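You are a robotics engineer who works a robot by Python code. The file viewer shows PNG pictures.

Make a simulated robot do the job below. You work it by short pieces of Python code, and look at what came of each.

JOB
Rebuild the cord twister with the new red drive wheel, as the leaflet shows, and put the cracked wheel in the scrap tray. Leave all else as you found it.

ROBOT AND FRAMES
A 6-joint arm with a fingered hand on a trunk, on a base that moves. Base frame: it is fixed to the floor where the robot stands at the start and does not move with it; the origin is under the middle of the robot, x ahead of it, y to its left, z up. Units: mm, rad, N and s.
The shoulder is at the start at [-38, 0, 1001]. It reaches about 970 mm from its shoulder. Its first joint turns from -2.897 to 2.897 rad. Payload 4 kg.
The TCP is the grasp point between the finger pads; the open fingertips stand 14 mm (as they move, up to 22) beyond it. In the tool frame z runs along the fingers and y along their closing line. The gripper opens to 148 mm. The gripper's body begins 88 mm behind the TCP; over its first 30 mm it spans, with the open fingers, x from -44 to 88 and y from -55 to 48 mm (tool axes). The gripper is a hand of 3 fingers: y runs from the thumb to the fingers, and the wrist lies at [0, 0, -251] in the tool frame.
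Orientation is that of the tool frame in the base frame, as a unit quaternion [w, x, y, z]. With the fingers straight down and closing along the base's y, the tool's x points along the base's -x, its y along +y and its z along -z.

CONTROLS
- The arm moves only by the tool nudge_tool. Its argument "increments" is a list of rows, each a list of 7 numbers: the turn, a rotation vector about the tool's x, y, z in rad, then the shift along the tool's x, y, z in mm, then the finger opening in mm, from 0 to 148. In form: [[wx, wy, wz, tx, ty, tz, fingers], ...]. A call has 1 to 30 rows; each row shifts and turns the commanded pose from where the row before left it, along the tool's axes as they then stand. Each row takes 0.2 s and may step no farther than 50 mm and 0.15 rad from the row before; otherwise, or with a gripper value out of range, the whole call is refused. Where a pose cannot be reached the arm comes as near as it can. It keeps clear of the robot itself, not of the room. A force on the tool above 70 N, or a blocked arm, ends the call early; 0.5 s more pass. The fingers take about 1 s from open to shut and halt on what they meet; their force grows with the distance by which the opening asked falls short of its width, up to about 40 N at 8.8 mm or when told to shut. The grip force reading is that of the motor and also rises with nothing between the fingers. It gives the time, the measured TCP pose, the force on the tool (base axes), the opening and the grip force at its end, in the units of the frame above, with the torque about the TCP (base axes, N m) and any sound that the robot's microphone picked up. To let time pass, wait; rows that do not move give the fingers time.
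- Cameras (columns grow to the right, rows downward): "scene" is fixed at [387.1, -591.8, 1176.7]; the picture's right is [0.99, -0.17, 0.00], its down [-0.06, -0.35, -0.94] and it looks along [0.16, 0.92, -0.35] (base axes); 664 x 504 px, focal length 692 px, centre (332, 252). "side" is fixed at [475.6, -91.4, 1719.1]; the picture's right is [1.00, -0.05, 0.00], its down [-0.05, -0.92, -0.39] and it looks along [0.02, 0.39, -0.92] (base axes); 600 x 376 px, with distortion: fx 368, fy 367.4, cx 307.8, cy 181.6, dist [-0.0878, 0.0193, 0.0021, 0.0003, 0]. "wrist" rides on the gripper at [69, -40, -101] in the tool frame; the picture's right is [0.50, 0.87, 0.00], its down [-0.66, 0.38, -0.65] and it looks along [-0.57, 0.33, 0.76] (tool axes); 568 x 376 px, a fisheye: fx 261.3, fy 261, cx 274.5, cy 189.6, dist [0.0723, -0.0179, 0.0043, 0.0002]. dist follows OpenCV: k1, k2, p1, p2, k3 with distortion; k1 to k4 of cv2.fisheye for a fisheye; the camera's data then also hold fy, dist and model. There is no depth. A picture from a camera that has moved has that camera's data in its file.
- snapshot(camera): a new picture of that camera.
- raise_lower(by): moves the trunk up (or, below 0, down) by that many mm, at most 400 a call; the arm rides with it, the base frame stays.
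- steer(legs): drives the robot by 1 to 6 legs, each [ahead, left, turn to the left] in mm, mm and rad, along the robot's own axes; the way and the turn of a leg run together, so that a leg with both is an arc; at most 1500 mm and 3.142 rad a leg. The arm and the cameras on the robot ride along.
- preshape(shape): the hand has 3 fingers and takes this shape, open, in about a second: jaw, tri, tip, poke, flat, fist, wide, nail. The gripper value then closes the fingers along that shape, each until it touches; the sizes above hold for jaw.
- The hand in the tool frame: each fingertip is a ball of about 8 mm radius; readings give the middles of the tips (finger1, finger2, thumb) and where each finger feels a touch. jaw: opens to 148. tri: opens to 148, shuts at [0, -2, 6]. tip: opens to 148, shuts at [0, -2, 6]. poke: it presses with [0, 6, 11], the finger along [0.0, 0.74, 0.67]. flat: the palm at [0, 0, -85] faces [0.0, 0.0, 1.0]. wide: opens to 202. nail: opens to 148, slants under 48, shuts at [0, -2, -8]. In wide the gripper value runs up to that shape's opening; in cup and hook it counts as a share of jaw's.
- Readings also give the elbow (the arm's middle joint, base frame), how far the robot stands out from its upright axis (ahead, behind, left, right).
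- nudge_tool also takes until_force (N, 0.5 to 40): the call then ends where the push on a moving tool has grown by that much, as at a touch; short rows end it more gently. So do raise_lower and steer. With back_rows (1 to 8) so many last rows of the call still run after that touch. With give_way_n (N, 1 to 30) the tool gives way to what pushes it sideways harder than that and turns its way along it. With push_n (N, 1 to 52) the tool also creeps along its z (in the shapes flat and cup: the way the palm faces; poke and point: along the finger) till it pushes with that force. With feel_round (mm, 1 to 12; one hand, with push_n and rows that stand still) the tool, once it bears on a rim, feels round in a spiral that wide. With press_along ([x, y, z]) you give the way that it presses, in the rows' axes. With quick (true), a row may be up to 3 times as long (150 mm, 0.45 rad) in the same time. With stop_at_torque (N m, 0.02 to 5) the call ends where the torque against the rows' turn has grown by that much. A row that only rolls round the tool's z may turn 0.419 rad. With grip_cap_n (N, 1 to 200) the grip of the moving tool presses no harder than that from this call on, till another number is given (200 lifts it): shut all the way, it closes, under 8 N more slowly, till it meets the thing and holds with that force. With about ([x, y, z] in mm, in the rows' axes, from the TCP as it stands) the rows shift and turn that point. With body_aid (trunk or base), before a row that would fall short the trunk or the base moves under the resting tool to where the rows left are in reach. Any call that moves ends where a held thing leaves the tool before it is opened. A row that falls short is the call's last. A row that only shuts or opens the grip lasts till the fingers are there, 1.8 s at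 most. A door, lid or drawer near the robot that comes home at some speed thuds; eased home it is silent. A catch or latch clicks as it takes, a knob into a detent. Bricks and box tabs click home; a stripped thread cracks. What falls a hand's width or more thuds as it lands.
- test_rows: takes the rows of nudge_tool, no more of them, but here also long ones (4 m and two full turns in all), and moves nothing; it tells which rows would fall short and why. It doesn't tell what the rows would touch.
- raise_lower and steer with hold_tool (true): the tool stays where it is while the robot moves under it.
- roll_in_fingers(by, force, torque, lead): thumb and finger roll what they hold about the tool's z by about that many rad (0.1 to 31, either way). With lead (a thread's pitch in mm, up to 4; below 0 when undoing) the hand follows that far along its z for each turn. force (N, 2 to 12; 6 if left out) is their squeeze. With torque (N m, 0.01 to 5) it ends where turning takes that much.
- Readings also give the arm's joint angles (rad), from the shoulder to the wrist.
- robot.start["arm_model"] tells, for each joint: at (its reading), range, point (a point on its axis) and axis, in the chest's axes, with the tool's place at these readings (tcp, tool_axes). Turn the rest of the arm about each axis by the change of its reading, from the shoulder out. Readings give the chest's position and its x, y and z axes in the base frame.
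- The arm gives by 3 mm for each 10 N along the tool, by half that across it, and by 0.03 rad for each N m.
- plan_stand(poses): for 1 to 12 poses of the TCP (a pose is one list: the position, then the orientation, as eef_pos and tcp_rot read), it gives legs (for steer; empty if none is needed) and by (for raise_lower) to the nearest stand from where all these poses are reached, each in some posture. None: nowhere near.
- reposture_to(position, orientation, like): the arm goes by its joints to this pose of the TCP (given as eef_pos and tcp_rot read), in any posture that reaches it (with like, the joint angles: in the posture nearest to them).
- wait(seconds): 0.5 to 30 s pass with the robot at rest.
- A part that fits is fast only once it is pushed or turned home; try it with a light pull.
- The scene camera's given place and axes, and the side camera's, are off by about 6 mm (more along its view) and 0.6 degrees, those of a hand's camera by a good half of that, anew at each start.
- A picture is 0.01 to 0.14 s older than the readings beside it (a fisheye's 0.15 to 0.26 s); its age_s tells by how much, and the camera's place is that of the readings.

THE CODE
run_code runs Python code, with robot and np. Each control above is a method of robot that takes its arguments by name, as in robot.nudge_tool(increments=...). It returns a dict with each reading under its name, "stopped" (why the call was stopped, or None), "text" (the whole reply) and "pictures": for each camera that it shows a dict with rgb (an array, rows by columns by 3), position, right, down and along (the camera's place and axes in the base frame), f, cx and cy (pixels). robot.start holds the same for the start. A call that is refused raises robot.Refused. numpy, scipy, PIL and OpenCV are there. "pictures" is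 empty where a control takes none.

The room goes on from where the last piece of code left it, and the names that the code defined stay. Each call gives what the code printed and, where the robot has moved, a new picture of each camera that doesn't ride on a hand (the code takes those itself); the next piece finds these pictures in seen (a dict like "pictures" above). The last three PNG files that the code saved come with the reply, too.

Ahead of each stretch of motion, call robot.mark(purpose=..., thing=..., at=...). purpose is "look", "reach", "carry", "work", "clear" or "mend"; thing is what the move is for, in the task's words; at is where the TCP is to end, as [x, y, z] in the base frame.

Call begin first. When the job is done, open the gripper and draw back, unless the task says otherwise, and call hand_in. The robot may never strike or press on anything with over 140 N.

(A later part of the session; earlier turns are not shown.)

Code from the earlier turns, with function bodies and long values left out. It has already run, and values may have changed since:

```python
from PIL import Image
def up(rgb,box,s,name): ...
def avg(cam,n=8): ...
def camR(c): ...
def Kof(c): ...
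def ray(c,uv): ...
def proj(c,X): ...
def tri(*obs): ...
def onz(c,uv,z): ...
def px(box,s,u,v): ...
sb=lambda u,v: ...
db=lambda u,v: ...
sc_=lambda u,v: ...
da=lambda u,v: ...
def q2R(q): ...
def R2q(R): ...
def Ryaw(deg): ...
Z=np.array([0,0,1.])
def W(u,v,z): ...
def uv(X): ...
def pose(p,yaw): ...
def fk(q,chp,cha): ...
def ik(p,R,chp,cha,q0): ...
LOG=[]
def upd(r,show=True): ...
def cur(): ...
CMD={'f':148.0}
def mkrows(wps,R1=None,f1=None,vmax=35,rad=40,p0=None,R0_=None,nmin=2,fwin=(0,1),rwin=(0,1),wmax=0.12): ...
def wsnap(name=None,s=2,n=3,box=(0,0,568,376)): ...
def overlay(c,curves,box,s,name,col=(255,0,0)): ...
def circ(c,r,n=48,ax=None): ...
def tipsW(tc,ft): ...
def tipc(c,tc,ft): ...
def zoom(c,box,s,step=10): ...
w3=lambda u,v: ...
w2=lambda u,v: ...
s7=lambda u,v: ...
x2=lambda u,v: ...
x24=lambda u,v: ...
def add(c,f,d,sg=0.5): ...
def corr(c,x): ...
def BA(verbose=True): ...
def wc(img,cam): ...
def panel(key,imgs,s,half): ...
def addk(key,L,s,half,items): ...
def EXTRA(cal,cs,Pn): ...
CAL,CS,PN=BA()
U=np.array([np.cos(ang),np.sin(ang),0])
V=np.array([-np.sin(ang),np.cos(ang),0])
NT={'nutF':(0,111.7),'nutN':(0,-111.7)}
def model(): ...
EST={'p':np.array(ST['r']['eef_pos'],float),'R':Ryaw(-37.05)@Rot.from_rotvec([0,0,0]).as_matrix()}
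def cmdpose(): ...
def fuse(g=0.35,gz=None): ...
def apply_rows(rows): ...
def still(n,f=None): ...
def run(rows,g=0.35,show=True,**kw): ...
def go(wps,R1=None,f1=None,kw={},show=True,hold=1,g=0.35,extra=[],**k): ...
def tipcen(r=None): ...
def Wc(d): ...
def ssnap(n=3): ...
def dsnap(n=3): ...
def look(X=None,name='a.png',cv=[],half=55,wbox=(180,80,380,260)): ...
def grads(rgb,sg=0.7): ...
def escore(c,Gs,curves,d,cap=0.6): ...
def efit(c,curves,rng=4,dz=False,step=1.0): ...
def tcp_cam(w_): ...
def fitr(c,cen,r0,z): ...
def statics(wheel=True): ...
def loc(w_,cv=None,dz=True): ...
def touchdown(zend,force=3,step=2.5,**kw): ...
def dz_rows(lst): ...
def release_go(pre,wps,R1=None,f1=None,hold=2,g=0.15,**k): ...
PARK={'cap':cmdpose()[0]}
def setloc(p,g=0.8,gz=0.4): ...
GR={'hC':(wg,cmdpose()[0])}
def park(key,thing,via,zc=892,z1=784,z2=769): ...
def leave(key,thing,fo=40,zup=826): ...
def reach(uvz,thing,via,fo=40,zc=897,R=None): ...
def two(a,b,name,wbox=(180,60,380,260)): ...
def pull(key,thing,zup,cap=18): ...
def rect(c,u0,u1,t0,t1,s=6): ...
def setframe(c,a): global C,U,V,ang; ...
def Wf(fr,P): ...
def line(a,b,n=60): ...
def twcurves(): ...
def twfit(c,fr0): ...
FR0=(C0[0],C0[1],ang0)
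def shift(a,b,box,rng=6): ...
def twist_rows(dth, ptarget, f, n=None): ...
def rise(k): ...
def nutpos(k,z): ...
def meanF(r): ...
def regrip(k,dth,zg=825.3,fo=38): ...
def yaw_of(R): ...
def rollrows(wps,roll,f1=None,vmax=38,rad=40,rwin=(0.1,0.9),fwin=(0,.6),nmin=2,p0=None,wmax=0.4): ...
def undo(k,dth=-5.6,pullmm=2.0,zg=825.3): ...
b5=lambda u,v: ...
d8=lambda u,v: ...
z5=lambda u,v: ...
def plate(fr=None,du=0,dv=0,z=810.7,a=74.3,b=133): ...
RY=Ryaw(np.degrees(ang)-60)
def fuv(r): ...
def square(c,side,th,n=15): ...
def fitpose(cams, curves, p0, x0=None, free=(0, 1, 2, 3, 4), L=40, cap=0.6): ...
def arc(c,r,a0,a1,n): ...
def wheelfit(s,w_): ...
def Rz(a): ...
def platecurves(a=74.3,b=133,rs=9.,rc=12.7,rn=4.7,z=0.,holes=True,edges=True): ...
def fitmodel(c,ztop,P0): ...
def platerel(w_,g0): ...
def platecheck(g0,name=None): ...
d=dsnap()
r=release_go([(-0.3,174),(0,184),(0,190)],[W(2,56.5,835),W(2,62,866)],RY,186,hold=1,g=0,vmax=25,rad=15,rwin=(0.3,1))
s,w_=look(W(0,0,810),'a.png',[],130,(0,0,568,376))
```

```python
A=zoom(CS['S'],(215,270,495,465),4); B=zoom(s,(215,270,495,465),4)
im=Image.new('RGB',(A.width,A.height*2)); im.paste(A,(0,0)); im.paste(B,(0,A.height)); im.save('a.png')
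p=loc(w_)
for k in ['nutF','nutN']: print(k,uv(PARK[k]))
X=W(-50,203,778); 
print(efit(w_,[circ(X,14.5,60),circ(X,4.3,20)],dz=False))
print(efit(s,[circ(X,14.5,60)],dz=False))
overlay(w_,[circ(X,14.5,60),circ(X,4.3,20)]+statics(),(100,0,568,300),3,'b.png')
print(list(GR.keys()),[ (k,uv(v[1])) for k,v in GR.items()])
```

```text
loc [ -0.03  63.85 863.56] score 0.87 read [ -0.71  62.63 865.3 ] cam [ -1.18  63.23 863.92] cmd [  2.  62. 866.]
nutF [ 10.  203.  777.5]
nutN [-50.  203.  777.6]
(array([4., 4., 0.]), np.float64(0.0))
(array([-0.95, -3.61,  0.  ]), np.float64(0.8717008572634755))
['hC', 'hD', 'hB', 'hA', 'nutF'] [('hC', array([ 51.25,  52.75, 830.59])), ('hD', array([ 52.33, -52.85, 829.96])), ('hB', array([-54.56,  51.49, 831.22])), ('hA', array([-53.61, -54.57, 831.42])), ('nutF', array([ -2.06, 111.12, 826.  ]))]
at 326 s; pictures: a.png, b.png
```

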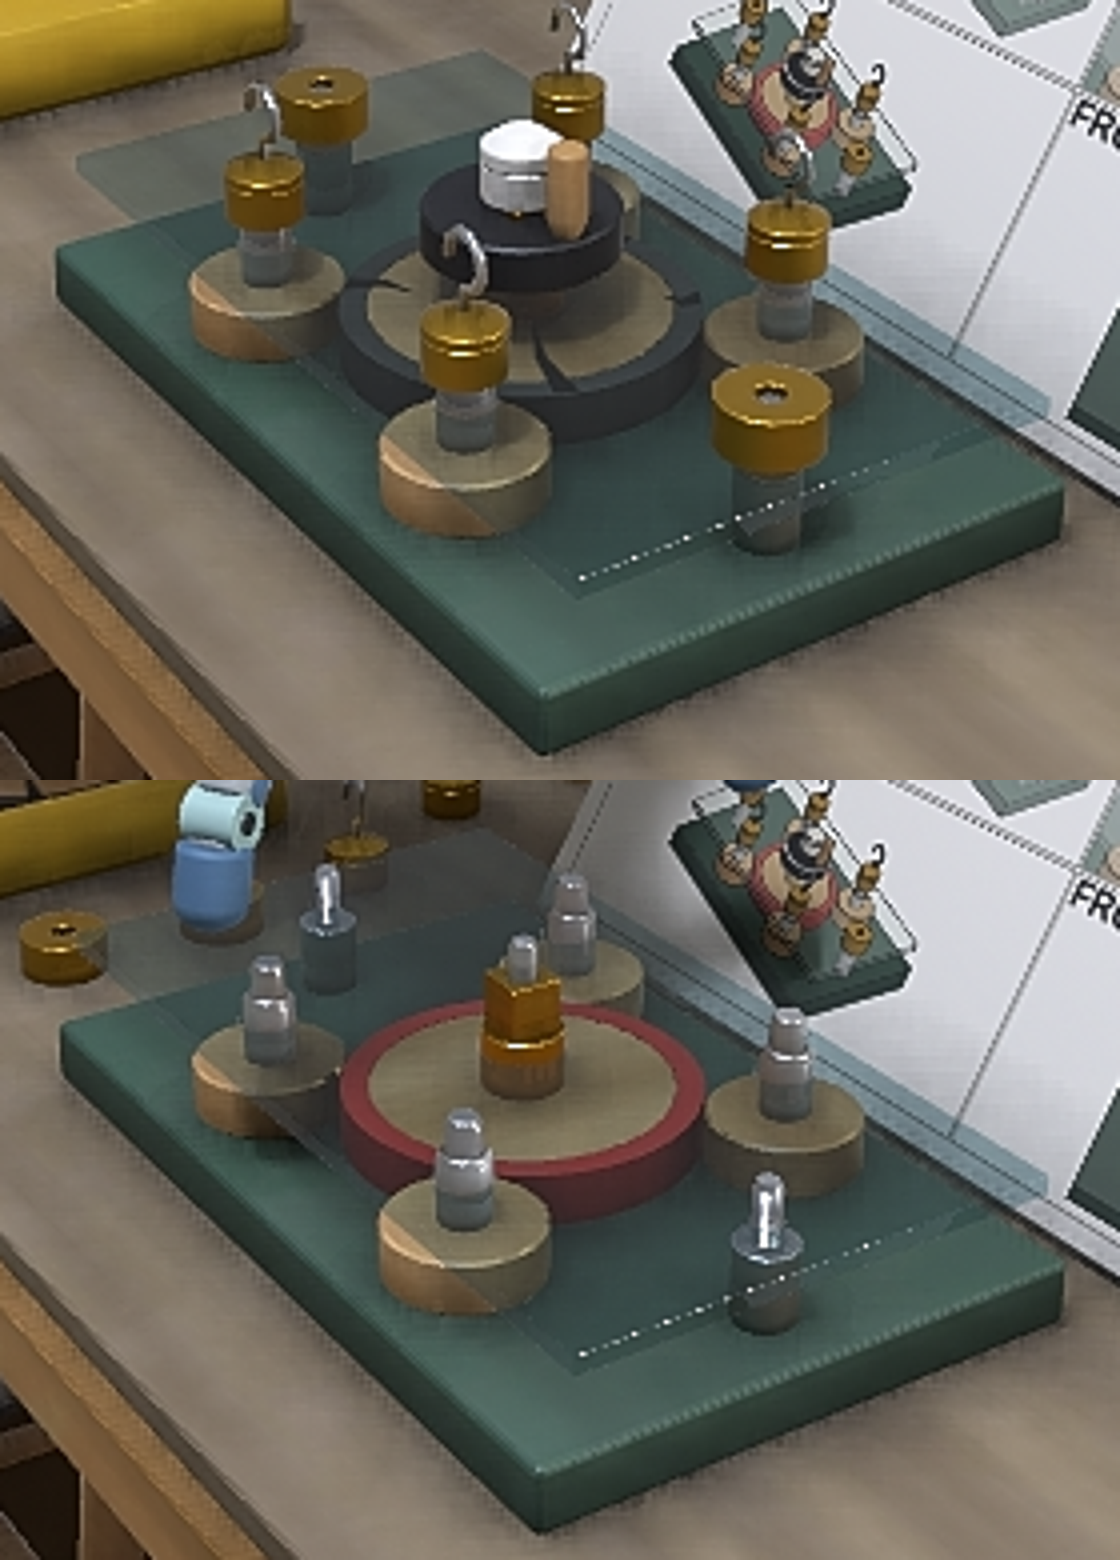

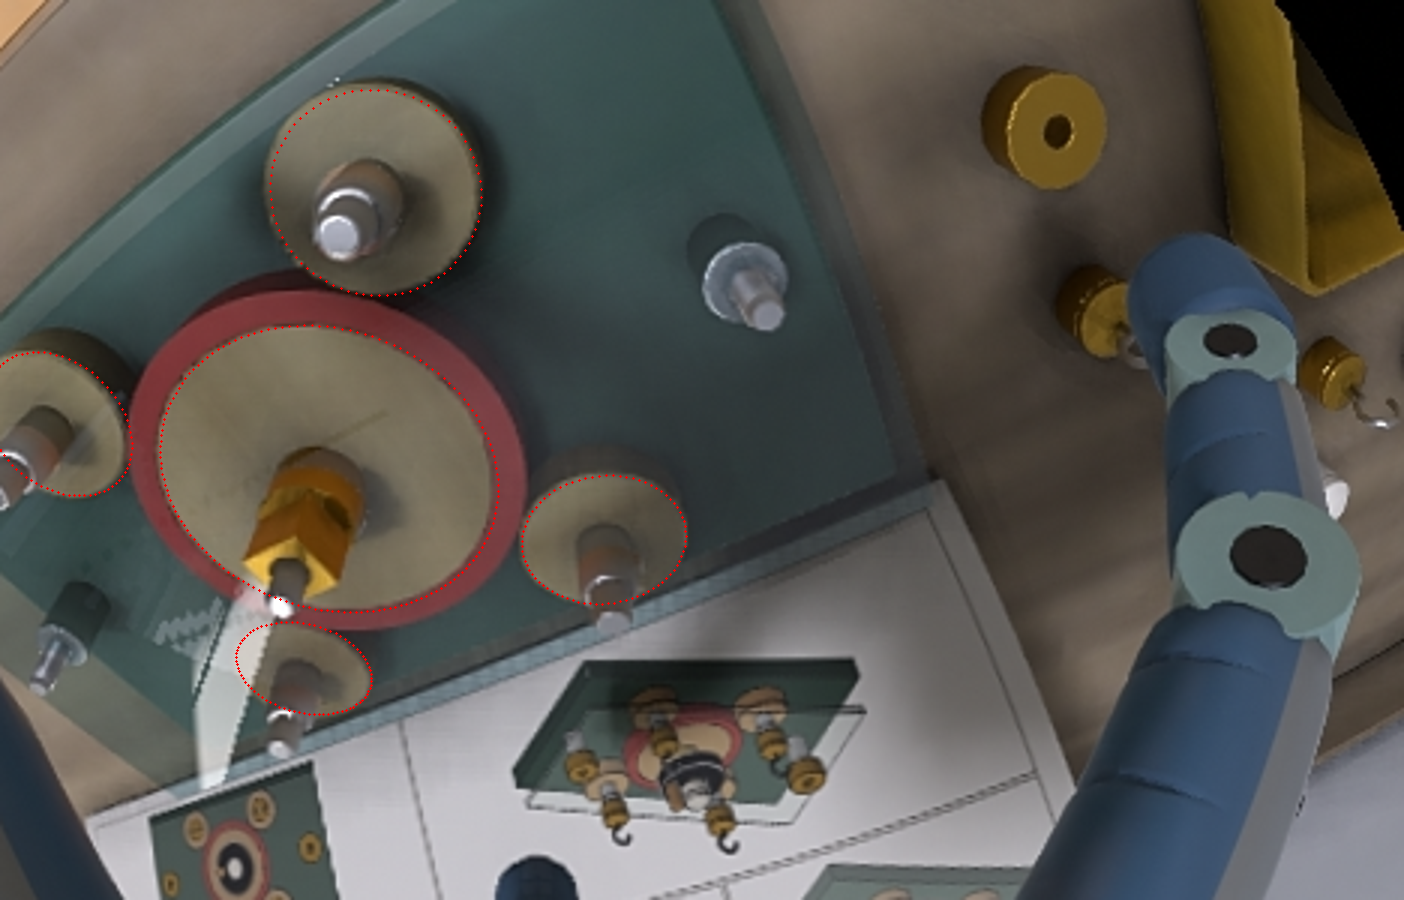

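```python
d0,sc=efit(w_,statics(),dz=True); print(d0)
X=W(10,203,778); d,sc=efit(w_,[circ(X,14.5,60),circ(X,4.3,20)],rng=6); print(uv(X+d),uv(X+d-d0),sc)
overlay(w_,[circ(X+d,14.5,60),circ(X+d,4.3,20),circ(X+d-14*Z,14.5,60)],(400,0,500,100),8,'b.png')
print(uv(GR['nutF'][1]))
zoom(GR['nutF'][0],(150,50,400,280),4).save('a.png')
```

```text
[-0.82 -1.02  0.36]
[  6.63 203.06 778.  ] [  7.78 203.68 777.64] 0.9556038818129767
[ -2.06 111.12 826.  ]
at 326 s; pictures: b.png, a.png
```

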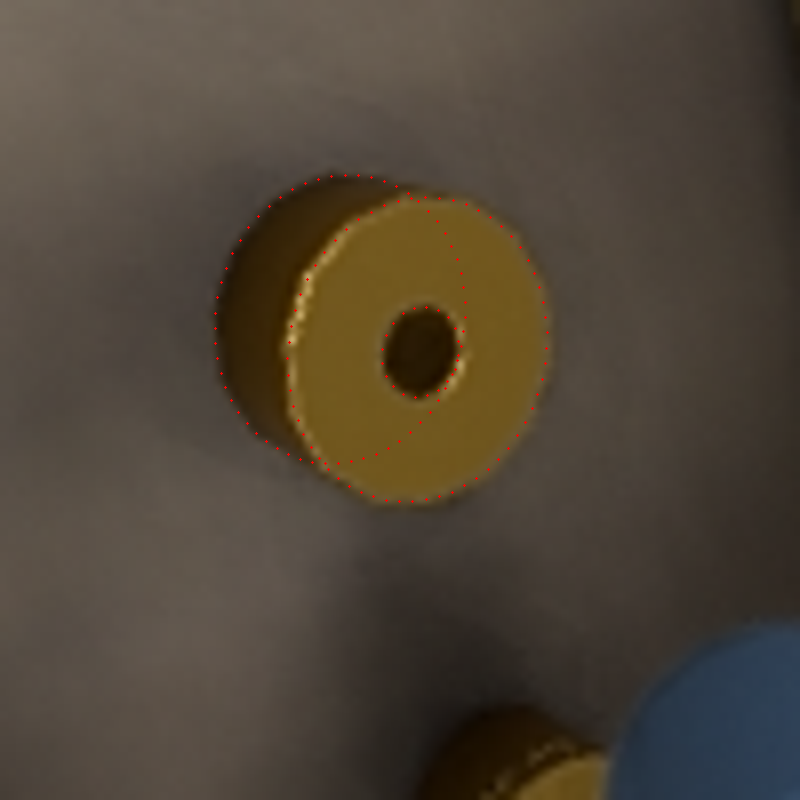

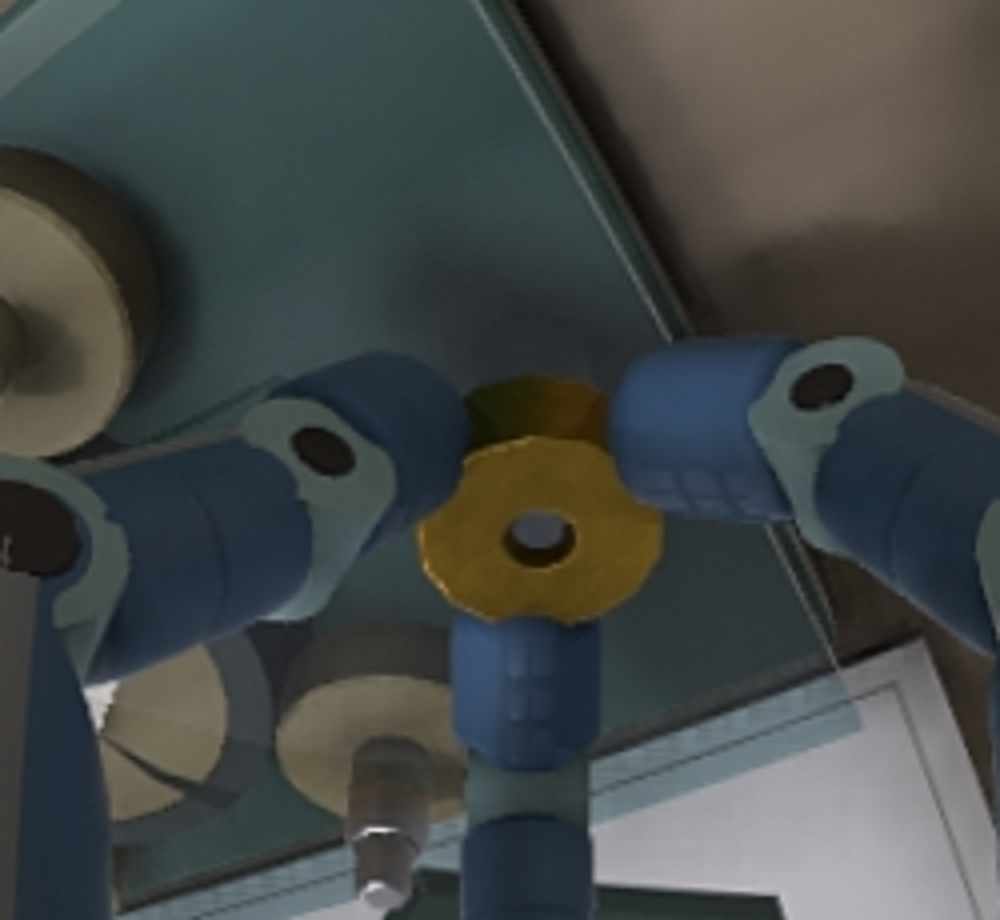

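```python
setloc(p,0.6,0.6)
RN=Ryaw(83.35)
robot.mark(purpose='reach',thing='brass nut',at=W(7.8,203.6,778).tolist())
r=go([W(7.8,203.6,874),W(7.8,203.6,800)],RN,44,vmax=30,rad=45,g=0,hold=3,fwin=(0,.45),rwin=(0.03,0.88),wmax=0.148)
print(r['joint angles'])
def partfit(w_,X,r1,r2=None,rng=6,dz=False):
    cv=[circ(X,r1,60)]+([circ(X,r2,20)] if r2 else [])
    d,sc=efit(w_,cv,rng=rng,dz=dz); tp,Rr=tcp_cam(w_); rel=X+d-tp
    print('part',uv(X+d),'score',round(sc,2),'rel uv',np.array([rel@U,rel@V,rel[2]]),'tool',cur()[1].T@rel,'tcpcam',uv(tp),'cmd',uv(EST['p']))
    return rel,[c+d for c in cv]
w_=Wc(wsnap()); rel,cv=partfit(w_,W(7.8,203.6,778),14.5,4.3,dz=True)
s,w_=look(W(8,203,790),'a.png',cv)
```

```text
t 330.6 pos [446.2, 260.3, 801.9] uv [  8.57 203.36 801.9 ] rv [ 0.    0.25 83.19] F [0.2, -0.1, 0.4] T [-0.01, 0.01, 0.02] open 44.0 gf 0.1 stop None
    mean force: [0.17, 0.42, -0.04] | fingertips: [[25.9, 15.0, 5.8], [-25.4, 14.6, 6.5], [0.8, -29.9, 6.1]] | joints allow a turn about the tool's z of: [5.411, -0.524]
    read-cmd [0.8  0.08 1.9 ] rows 22
[-0.496, 0.246, 0.0, 2.168, -0.175, 0.562, -2.386]
part [ 10.01 202.93 779.43] score 0.97 rel uv [  0.6   -2.19 -22.32] tool [ 1.54 -1.66 22.32] tcpcam [  9.41 205.12 801.75] cmd [  7.8 203.6 800. ]
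at 331 s; pictures: scene, side, a.png
```

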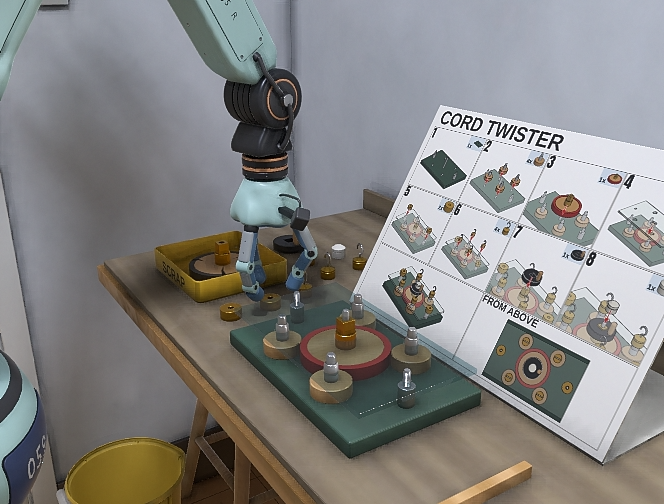

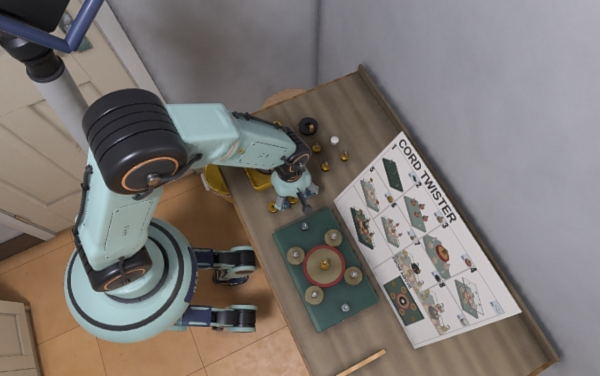

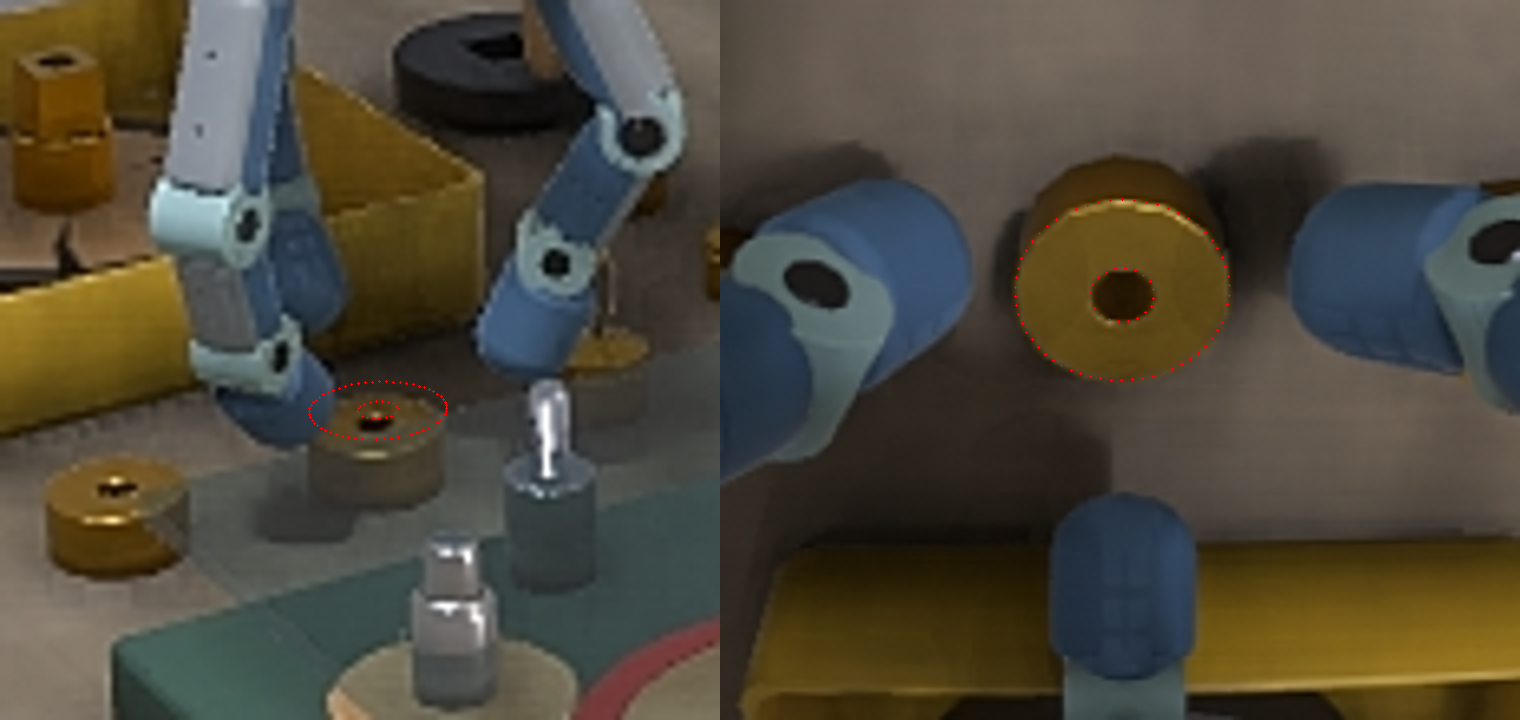

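```python
g0=GR['nutF'][0]; 
d,sc=efit(g0,[circ(W(0,111.7,824.7),14.5,60),circ(W(0,111.7,824.7),4.3,20)],dz=True); rel0=W(0,111.7,824.7)+d-tcp_cam(g0)[0]; print('ref',g0['tcp'][1].T@rel0,sc)
p,R=cmdpose(); tgt=p+0.4*U-1.6*V-21.0*Z
r=go([p+0.4*U-1.6*V-8*Z,tgt],None,44,vmax=10,rad=5,g=0,hold=1,extra=still(1,34)+still(4,0),kw=dict(grip_cap_n=11))
w_=Wc(wsnap()); rel,cv=partfit(w_,W(8,203,778),14.5,4.3,dz=True)
s,w_=look(W(8,203,790),'a.png',cv); print(tipcen())
```

```text
ref [ 0.22  0.84 -1.3 ] 0.8589317245179547
t 334.0 pos [447.7, 256.9, 780.6] uv [  8.64 199.65 780.6 ] rv [ 0.    0.25 83.19] F [-0.5, -0.2, -0.1] T [-0.01, 0.0, -0.01] open 25.2 gf 10.2 stop None
    mean force: [-0.04, -0.02, 0.02] | fingertips: [[17.1, 9.7, 4.6], [-18.1, 9.9, 6.1], [-0.7, -19.2, 4.9]] | touch: [[11.8, 7.4, 4.6], [-13.7, 7.3, 5.8], [-1.2, -14.4, 6.6]] | joints allow a turn about the tool's z of: [5.411, -0.524]
    read-cmd [ 1.31 -2.    1.6 ] rows 10
part [  8.6  201.92 776.6 ] score 0.84 rel uv [-0.89  0.24 -3.76] tool [0.22 0.88 3.77] tcpcam [  9.49 201.68 780.36] cmd [  8.2 202.  779. ]
(array([-0.55,  0.64, 19.84]), array([  8.33, 200.44, 775.4 ]))
at 334 s; pictures: scene, side, a.png
```

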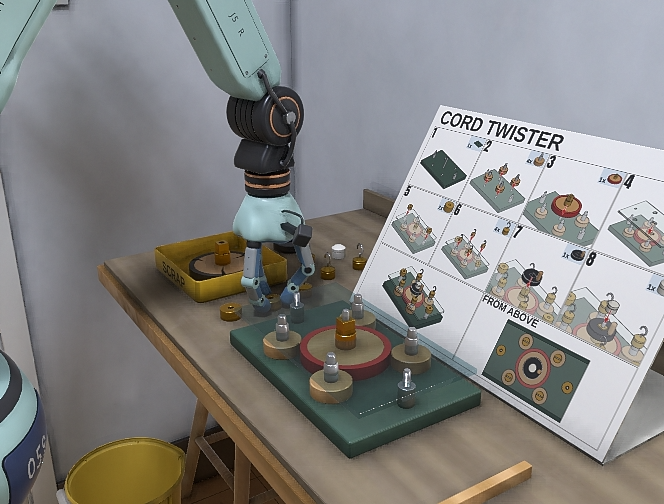

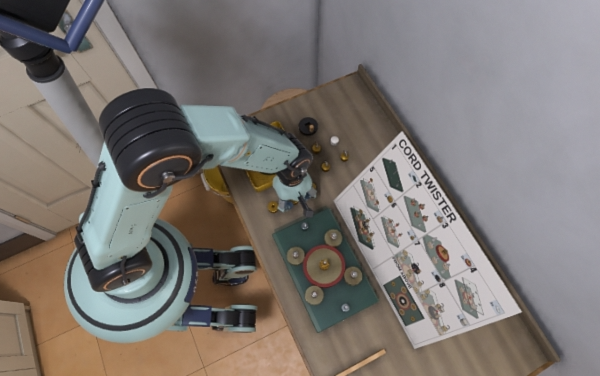

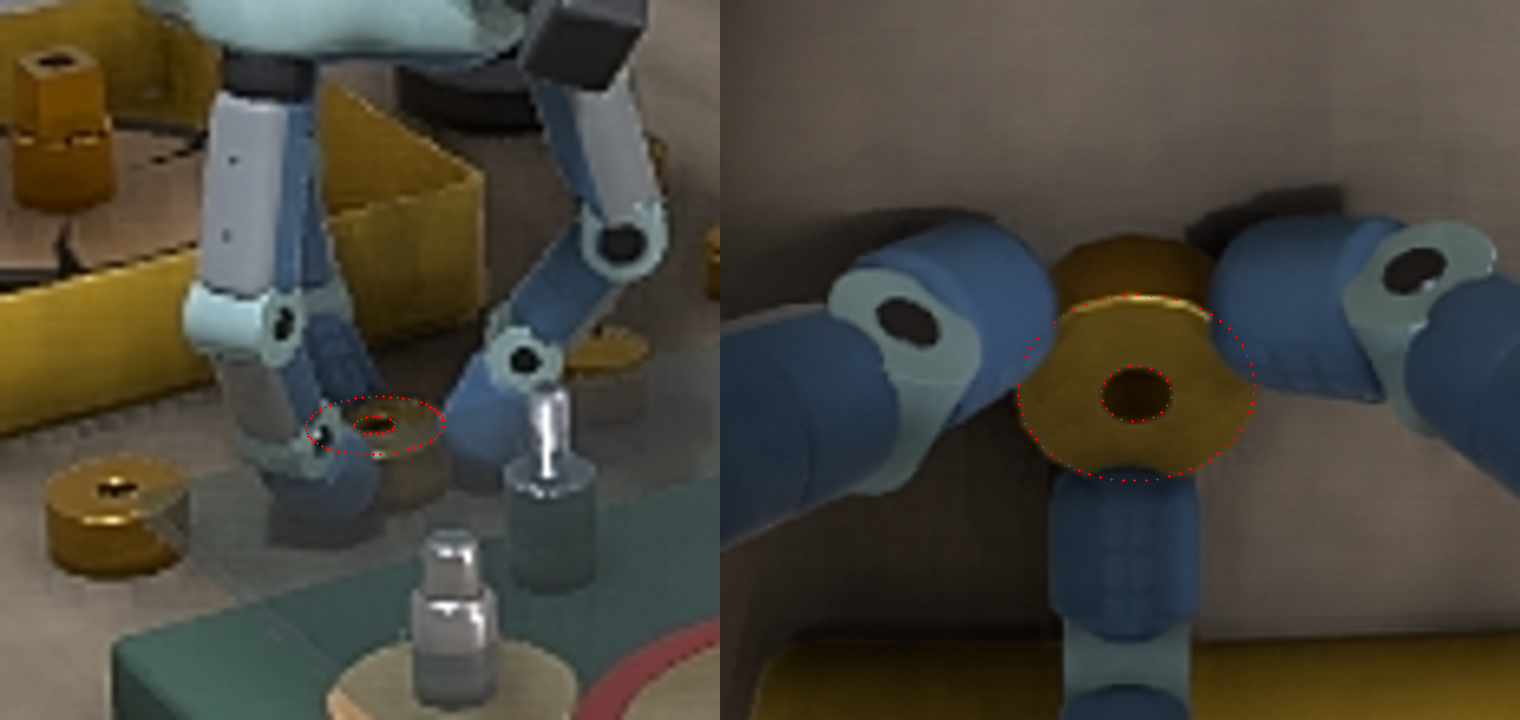

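```python
for l in LOG:
    if 22<l['opening']<31 and l['gripper_force']>5 and l['t']>100 and l['t']<260: print(l['t'],uv(l['eef_pos']),l['opening'],l['gripper_force'],np.array(l['fingertips'])[:,2],l.get('touch') and np.array(l['touch'])[:,2])
two(g0,w_,'a.png',(215,120,355,240))
zoom(s,(235,270,305,330),12).save('b.png')
```

```text
135.1 [ -1.66 113.44 827.5 ] 24.9 6.3 [6.1 6.  6.5] [6.7 6.  6.6]
137.0 [ -0.89 109.32 826.9 ] 25.2 10.4 [4.4 5.1 6.2] [5.1 3.8 6.4]
142.9 [ -1.51 112.5  827.4 ] 26.7 6.2 [5.9 5.3 6.4] [5.9 6.  6.1]
142.9 [ -1.51 112.5  827.4 ] 26.7 6.2 [5.9 5.3 6.4] [5.9 6.  6.1]
146.9 [ -1.58 112.86 829.1 ] 27.2 10.0 [4.8 5.3 5.2] [4.9 6.2 4.6]
152.9 [ -0.73 112.29 828.3 ] 24.2 9.6 [6.1 7.3 5.6] [5.6 6.6 6.1]
157.0 [  0.14 112.57 829.4 ] 24.3 9.6 [6.  5.8 5.6] [6.6 5.4 5.6]
162.8 [ -0.43 110.43 828.4 ] 23.8 9.9 [5.5 5.5 5.6] [5.9 5.5 5.1]
166.7 [ -0.96 110.97 830.3 ] 23.3 9.3 [5.5 5.5 5.6] [5.7 6.7 5.6]
172.3 [  1.31 111.22 829.5 ] 24.6 6.9 [5.6 5.9 5.6] [4.9 5.8 6. ]
176.2 [  0.77 111.22 833.9 ] 24.2 6.9 [5.6 5.9 5.6] [5.  5.5 6.2]
177.5 [ -1.72 110.97 847.4 ] 22.9 11.5 [5.6 5.9 6.3] [5.9 5.5 6.3]
181.4 [  8.44 203.85 783.8 ] 24.0 12.0 [5.6 6.4 6.3] [5.5 6.1 6.3]
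183.0 [  8.56 202.83 777.5 ] 23.7 12.0 [5.6 6.4 6.3] [5.5 6.4 6.9]
193.6 [  -0.59 -112.62  825.6 ] 23.1 7.6 [6.2 5.7 6.4] [5.9 6.5 6. ]
198.9 [   0.49 -111.34  825.2 ] 22.9 6.7 [6.2 5.7 6.1] [5.6 5.6 6.2]
202.2 [  -0.27 -111.34  827.  ] 22.9 6.9 [5.2 5.7 6.4] [5.3 6.8 5.5]
207.4 [  -0.92 -111.61  827.3 ] 25.5 7.2 [6.4 5.7 6.4] [6.2 4.8 5.9]
210.8 [   0.21 -111.76  828.6 ] 25.0 7.1 [6.4 5.6 6.4] [5.7 5.6 5.9]
216.7 [   0.09 -112.04  828.5 ] 24.8 9.1 [6.4 5.7 4.6] [5.7 5.9 4.9]
220.0 [   1.16 -111.29  829.4 ] 24.0 10.0 [6.2 6.6 5.9] [6.  6.4 5.7]
225.3 [   0.52 -111.78  829.2 ] 22.8 6.8 [6.7 5.8 5.9] [5.6 5.8 6.4]
230.5 [  -0.26 -112.87  849.  ] 22.3 12.0 [6.4 5.2 5.8] [6.  5.8 6.3]
233.6 [-49.64 203.13 785.8 ] 22.1 12.0 [6.4 5.2 5.8] [6.7 6.2 6. ]
235.2 [-50.25 203.49 777.6 ] 22.1 12.5 [5.7 6.3 5.8] [5.8 6.4 5.5]
at 334 s; pictures: a.png, b.png
```

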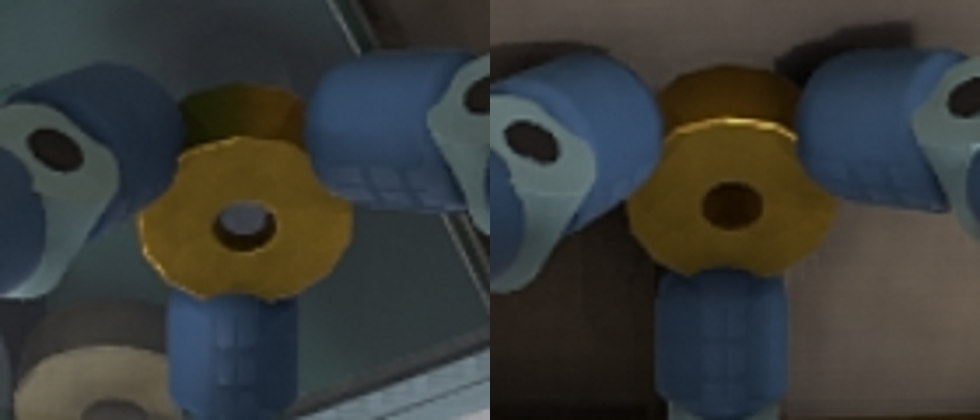

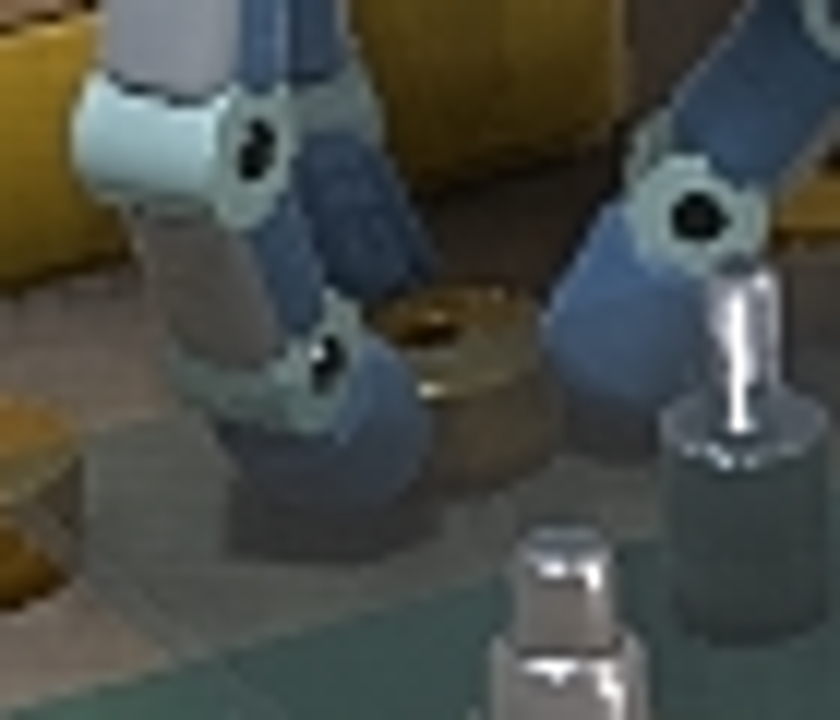

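```python
robot.mark(purpose='carry',thing='brass nut',at=W(0,111.7,833).tolist())
p,R=cmdpose(); q=uv(p)
r=go([W(q[0],q[1],853),W(0.3,111.7,853),W(0.3,111.7,845)],Ryaw(88),0,vmax=24,rad=[35,10],g=0,hold=3,rwin=(.3,.9))
print(r['joint angles'])
w_=Wc(wsnap()); pl=loc(w_); rel,cv=partfit(w_,tcp_cam(w_)[0]-3.7*Z,14.5,4.3,dz=True,rng=2)
s,w_=look(W(0,111.7,830),'a.png',cv,40); print(tipcen())
```

```text
t 336.5 pos [475.6, 172.2, 847.2] uv [  1.66 110.75 847.2 ] rv [ 0.13  0.   88.06] F [0.1, -0.7, 0.0] T [-0.04, -0.01, 0.04] open 25.1 gf 11.2 stop None
    mean force: [0.45, 0.17, -0.58] | fingertips: [[17.1, 9.7, 4.6], [-18.1, 9.9, 6.1], [-0.7, -19.2, 4.9]] | touch: [[12.6, 8.2, 4.8], [-13.1, 8.1, 6.1], [-1.4, -13.0, 4.6]] | joints allow a turn about the tool's z of: [5.76, -0.175]
    read-cmd [ 1.62 -0.36  2.2 ] rows 12
[-0.258, 0.127, 0.0, 2.15, -0.077, 0.675, -2.796]
   loc [  1.36 111.62 845.75] score 0.36 read [  1.66 110.75 847.2 ] cam [  1.53 111.29 846.3 ] cmd [  0.3 111.7 845. ]
part [  0.56 112.69 841.66] score 0.84 rel uv [-0.97  1.4  -4.64] tool [-0.86  1.46  4.64] tcpcam [  1.53 111.29 846.3 ] cmd [  0.3 111.7 845. ]
(array([-0.55,  0.64, 19.84]), array([  1.3 , 111.52, 842.  ]))
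at 337 s; pictures: scene, side, a.png
```

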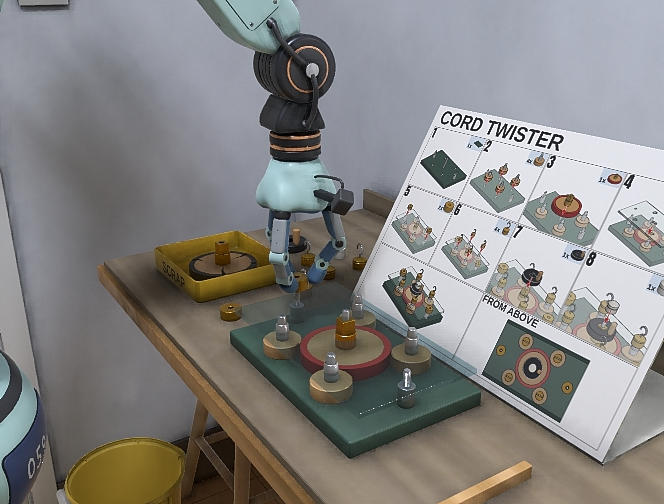

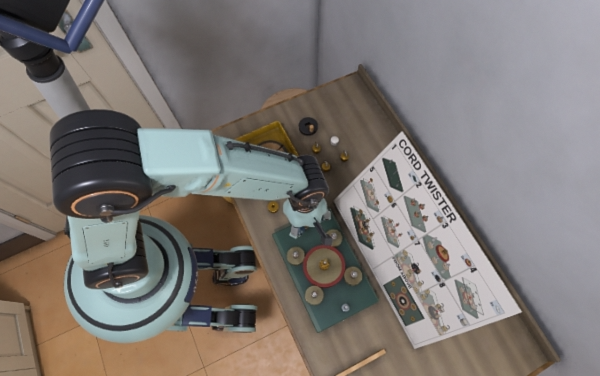

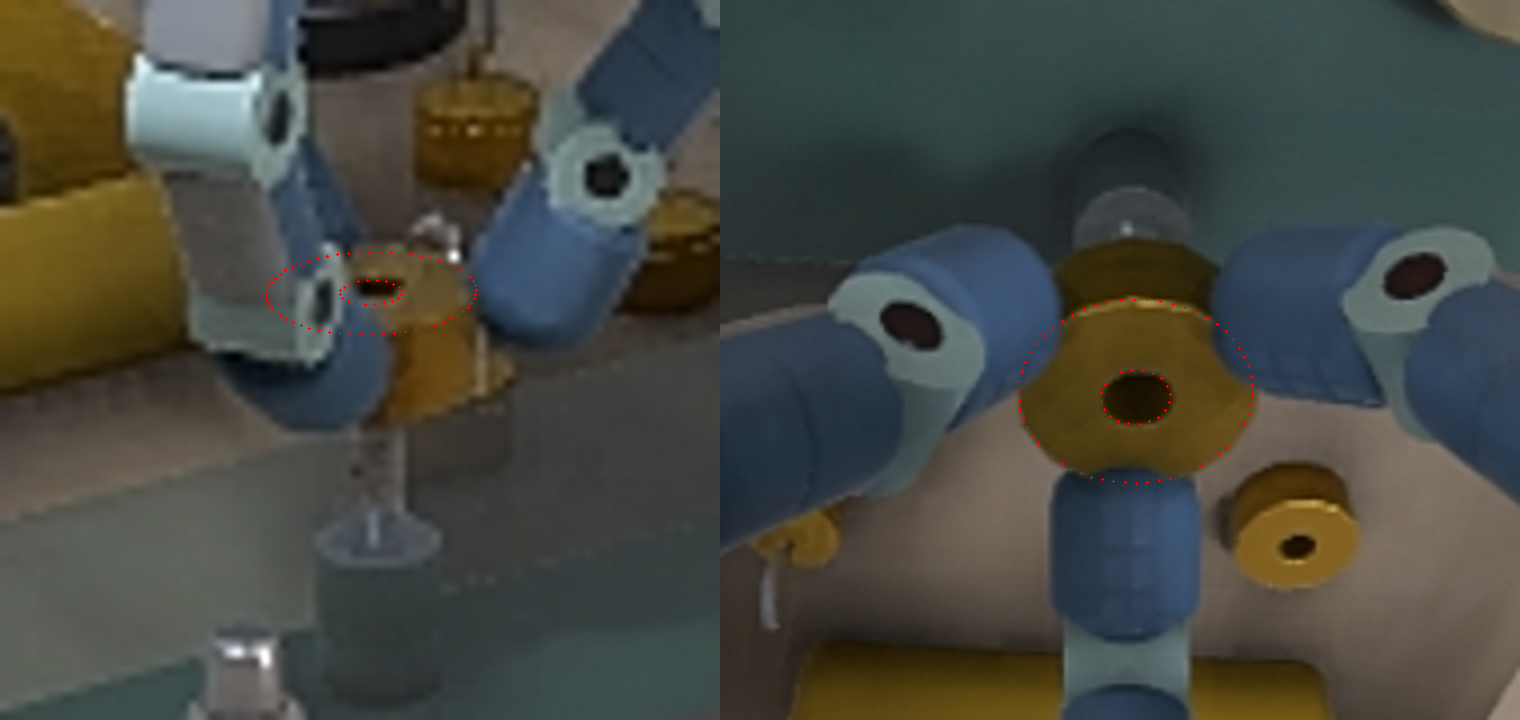

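```python
post=lambda k:[circ(W(*NT[k],806.8),8.6,40)]
d,sc=efit(w_,post('nutF'),rng=2); print('post in wrist',d@U,d@V,sc)
d2,sc=efit(s,post('nutF'),rng=2); print('post in scene',d2@U,d2@V,sc)
Xh=W(0.56,112.69,841.66)
a=overlay(w_,post('nutF')+[circ(W(0,111.7,782),8.6,40)],(240,90,330,210),7,None)
b=overlay(s,post('nutF')+[circ(W(0,111.7,782),8.6,40),circ(W(0,111.7,823.5),4,20)],(272,265,322,325),14,None)
im=Image.new('RGB',(a.width+b.width,840)); im.paste(a,(0,0)); im.paste(b,(a.width,0)); im.save('a.png')
Image.fromarray(w_['rgb']).resize((1136,752),Image.LANCZOS).save('c.png')
```

```text
post in wrist 0.4243070056889515 -1.607253588131747 0.5824160178255794
post in scene -2.1806564043537495 -4.538155071365602 0.822051318156267
at 337 s; pictures: a.png, c.png
```

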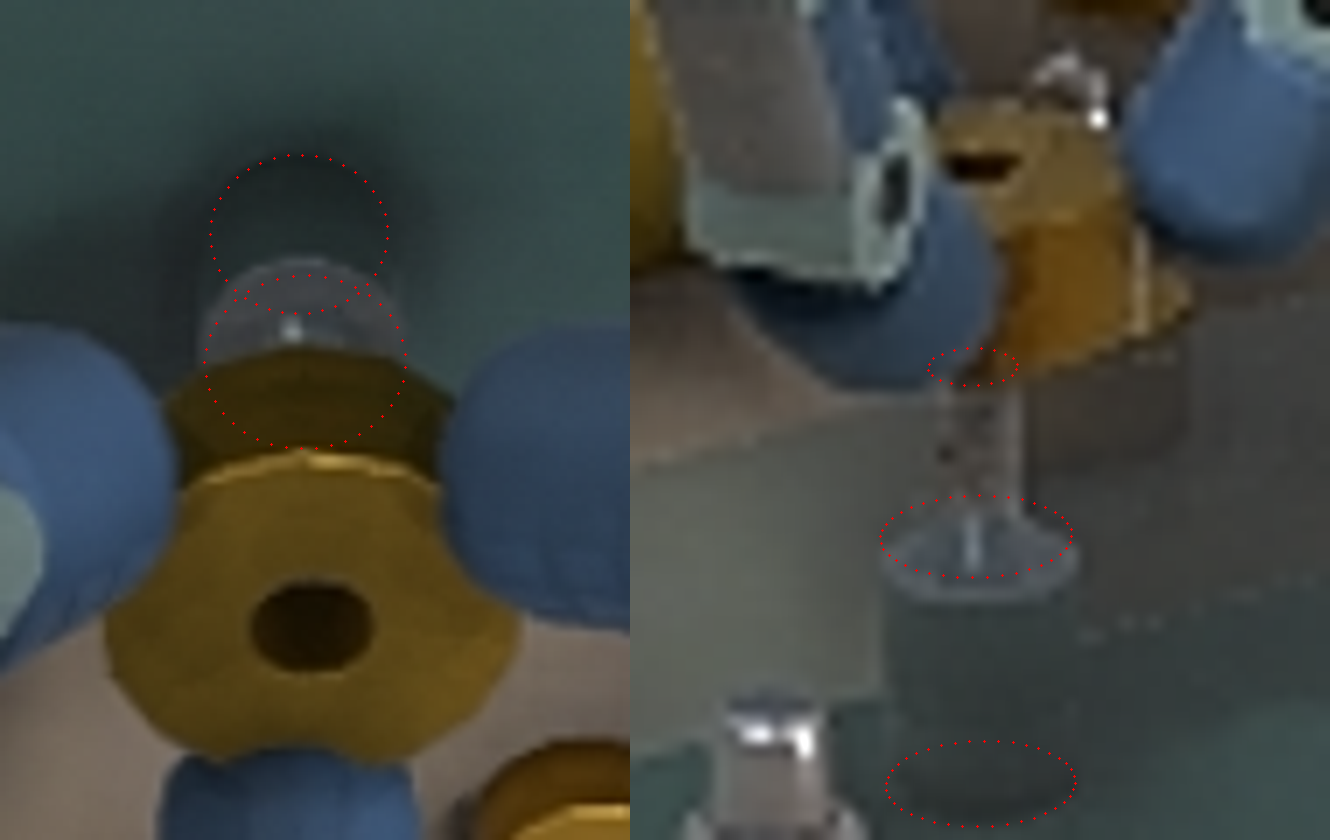

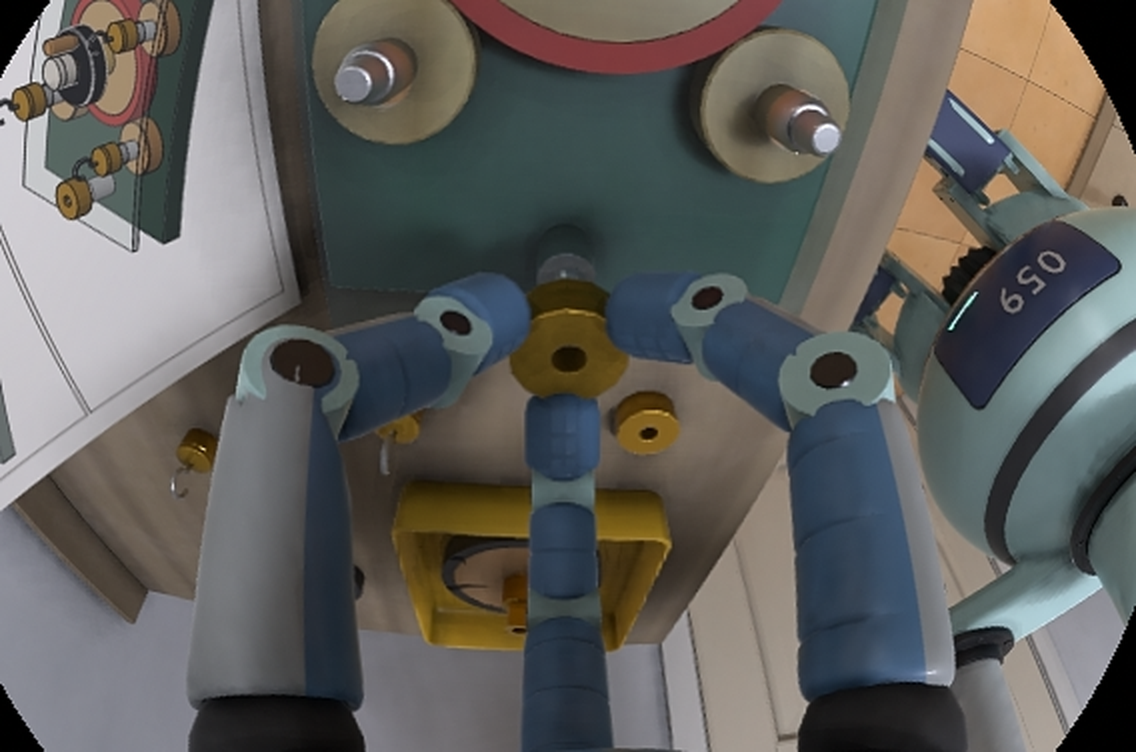

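```python
post=lambda k:[circ(W(*NT[k],804.7),8.7,40)]
d,sc=efit(w_,post('nutF'),rng=2); print('post in wrist',d@U,d@V,sc)
Xp,e=tri((w_,proj(w_,W(0,111.7,804.7)+d)[0]),(s,(296.6,304.4))); print('post',uv(Xp),e)
Xn,e=tri((w_,(284.2,179.1)),(s,(296.5,276.4))); print('nut',uv(Xn),e)
```

```text
post in wrist 0.24721722596855833 -0.4636418925735016 0.5778814644271835
post [  0.25 111.15 804.82] [0.0, 0.0]
nut [  0.57 111.1  843.33] [0.3, 0.3]
at 337 s; pictures: none, as the robot has not moved
```

```python
p,R=cmdpose()
rows=[[0,0,0,*map(float,R.T@(0.1*U-2.5*Z)),0.] for i in range(2)]+[[0,0,0,*map(float,R.T@(-2.0*Z)),0.] for i in range(6)]
def press_rows(rows,**kw):
    p0,R0_=cmdpose()
    r=robot.nudge_tool(increments=rows,**kw); CMD['f']=rows[-1][6]; apply_rows(rows); upd(r)
    return r
r=press_rows(rows,until_force=3)
w_=Wc(wsnap()); pl=loc(w_); rel,cv=partfit(w_,tcp_cam(w_)[0]-3.7*Z,14.5,4.3,dz=True,rng=2)
s,w_=look(W(0,111.7,825),'a.png',cv,40); print(tipcen())
```

```text
t 338.6 pos [475.4, 171.7, 832.7] uv [  1.28 110.36 832.7 ] rv [ 0.25 -0.13 88.06] F [-0.1, -0.1, 1.6] T [0.02, 0.02, -0.02] open 24.6 gf 10.6 stop stopped in row 8: the force on the tool changed by as much as was asked; the commanded pose now lies on the row's line, as far along as the tool got
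    fingertips: [[15.4, 10.2, 4.5], [-18.1, 9.9, 6.1], [-0.7, -19.2, 4.9]] | touch: [[11.5, 8.5, 5.4], [-12.3, 7.6, 5.9], [-1.2, -12.9, 5.1]] | joints allow a turn about the tool's z of: [5.76, -0.175] | stopped in row 8: the force on the tool changed by as much as was asked; the commanded pose now lies on the row's line, as far along as the tool got
   loc [  0.78 111.22 832.07] score 0.35 read [  1.28 110.36 832.7 ] cam [  0.9  110.57 832.94] cmd [  0.5 111.7 828. ]
part [ -0.12 111.71 828.87] score 0.85 rel uv [-1.01  1.13 -4.07] tool [-0.59  1.39  4.08] tcpcam [  0.9  110.57 832.94] cmd [  0.5 111.7 828. ]
(array([-1.26,  0.22, 19.42]), array([  1.61, 111.62, 827.54]))
at 339 s; pictures: scene, side, a.png
```

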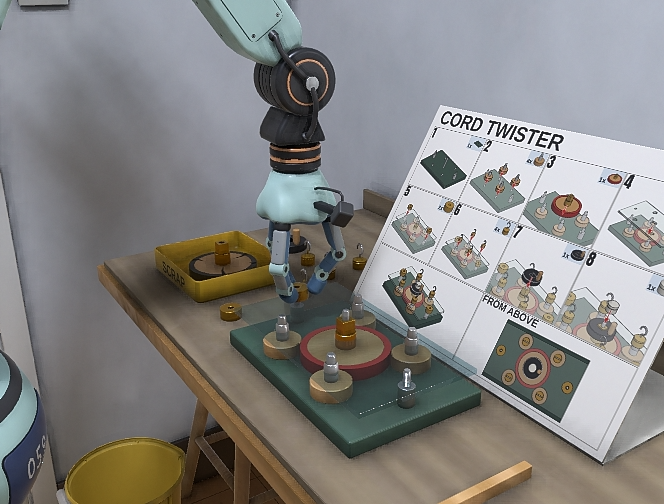

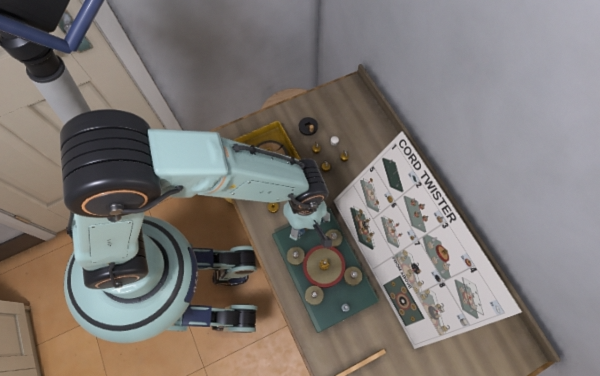

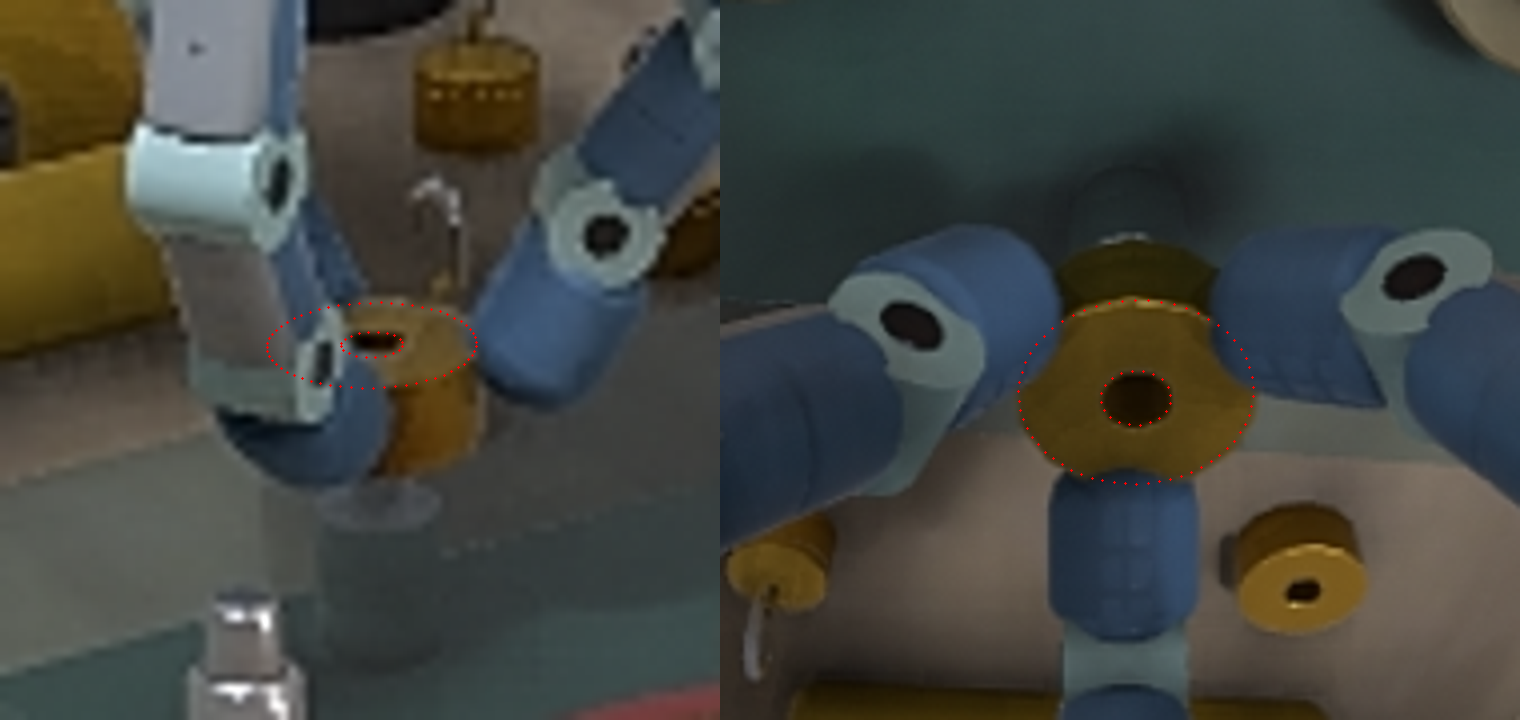

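```python
EST['p']=W(0.6,111.5,832.3)
robot.mark(purpose='work',thing='brass nut',at=W(0.5,111.6,826).tolist())
rows=twist_rows(5.6,W(0.5,111.6,831.2),0)
r=press_rows(rows,push_n=2.5,stop_at_torque=0.25)
print(r['joint angles'])
def nutz(k,s=None):
    s=s or ssnap(); best=[]
    Gs=grads(s['rgb'])
    for z in np.arange(822,832,0.1):
        X=W(*NT[k],z)+NOFF
        best.append((escore(s,Gs,[circ(X,4.3,20),circ(X,14.5,60)],np.zeros(3)),z))
    return max(best)
NOFF=0.3*U-0.4*V
s,w_=look(W(0,111.7,825),'a.png',[],40); print(nutz('nutF',s))
```

```text
t 341.9 pos [475.3, 172.2, 833.1] uv [  1.38 110.86 833.1 ] rv [ -0.28  -0.14 127.02] F [0.5, 2.6, 0.4] T [0.03, -0.03, 0.02] open 25.0 gf 11.2 stop None
    fingertips: [[15.4, 10.2, 4.5], [-18.0, 9.1, 5.6], [0.1, -18.7, 6.1]] | touch: [[11.7, 7.5, 5.7], [-13.3, 7.2, 5.1], [-2.4, -13.7, 6.8]] | joints allow a turn about the tool's z of: [0.175, -5.76]
[-0.257, 0.155, 0.0, 2.164, -0.084, 0.63, 2.815]
(np.float64(0.7526950080009491), np.float64(827.7000000000013))
at 342 s; pictures: scene, side, a.png
```

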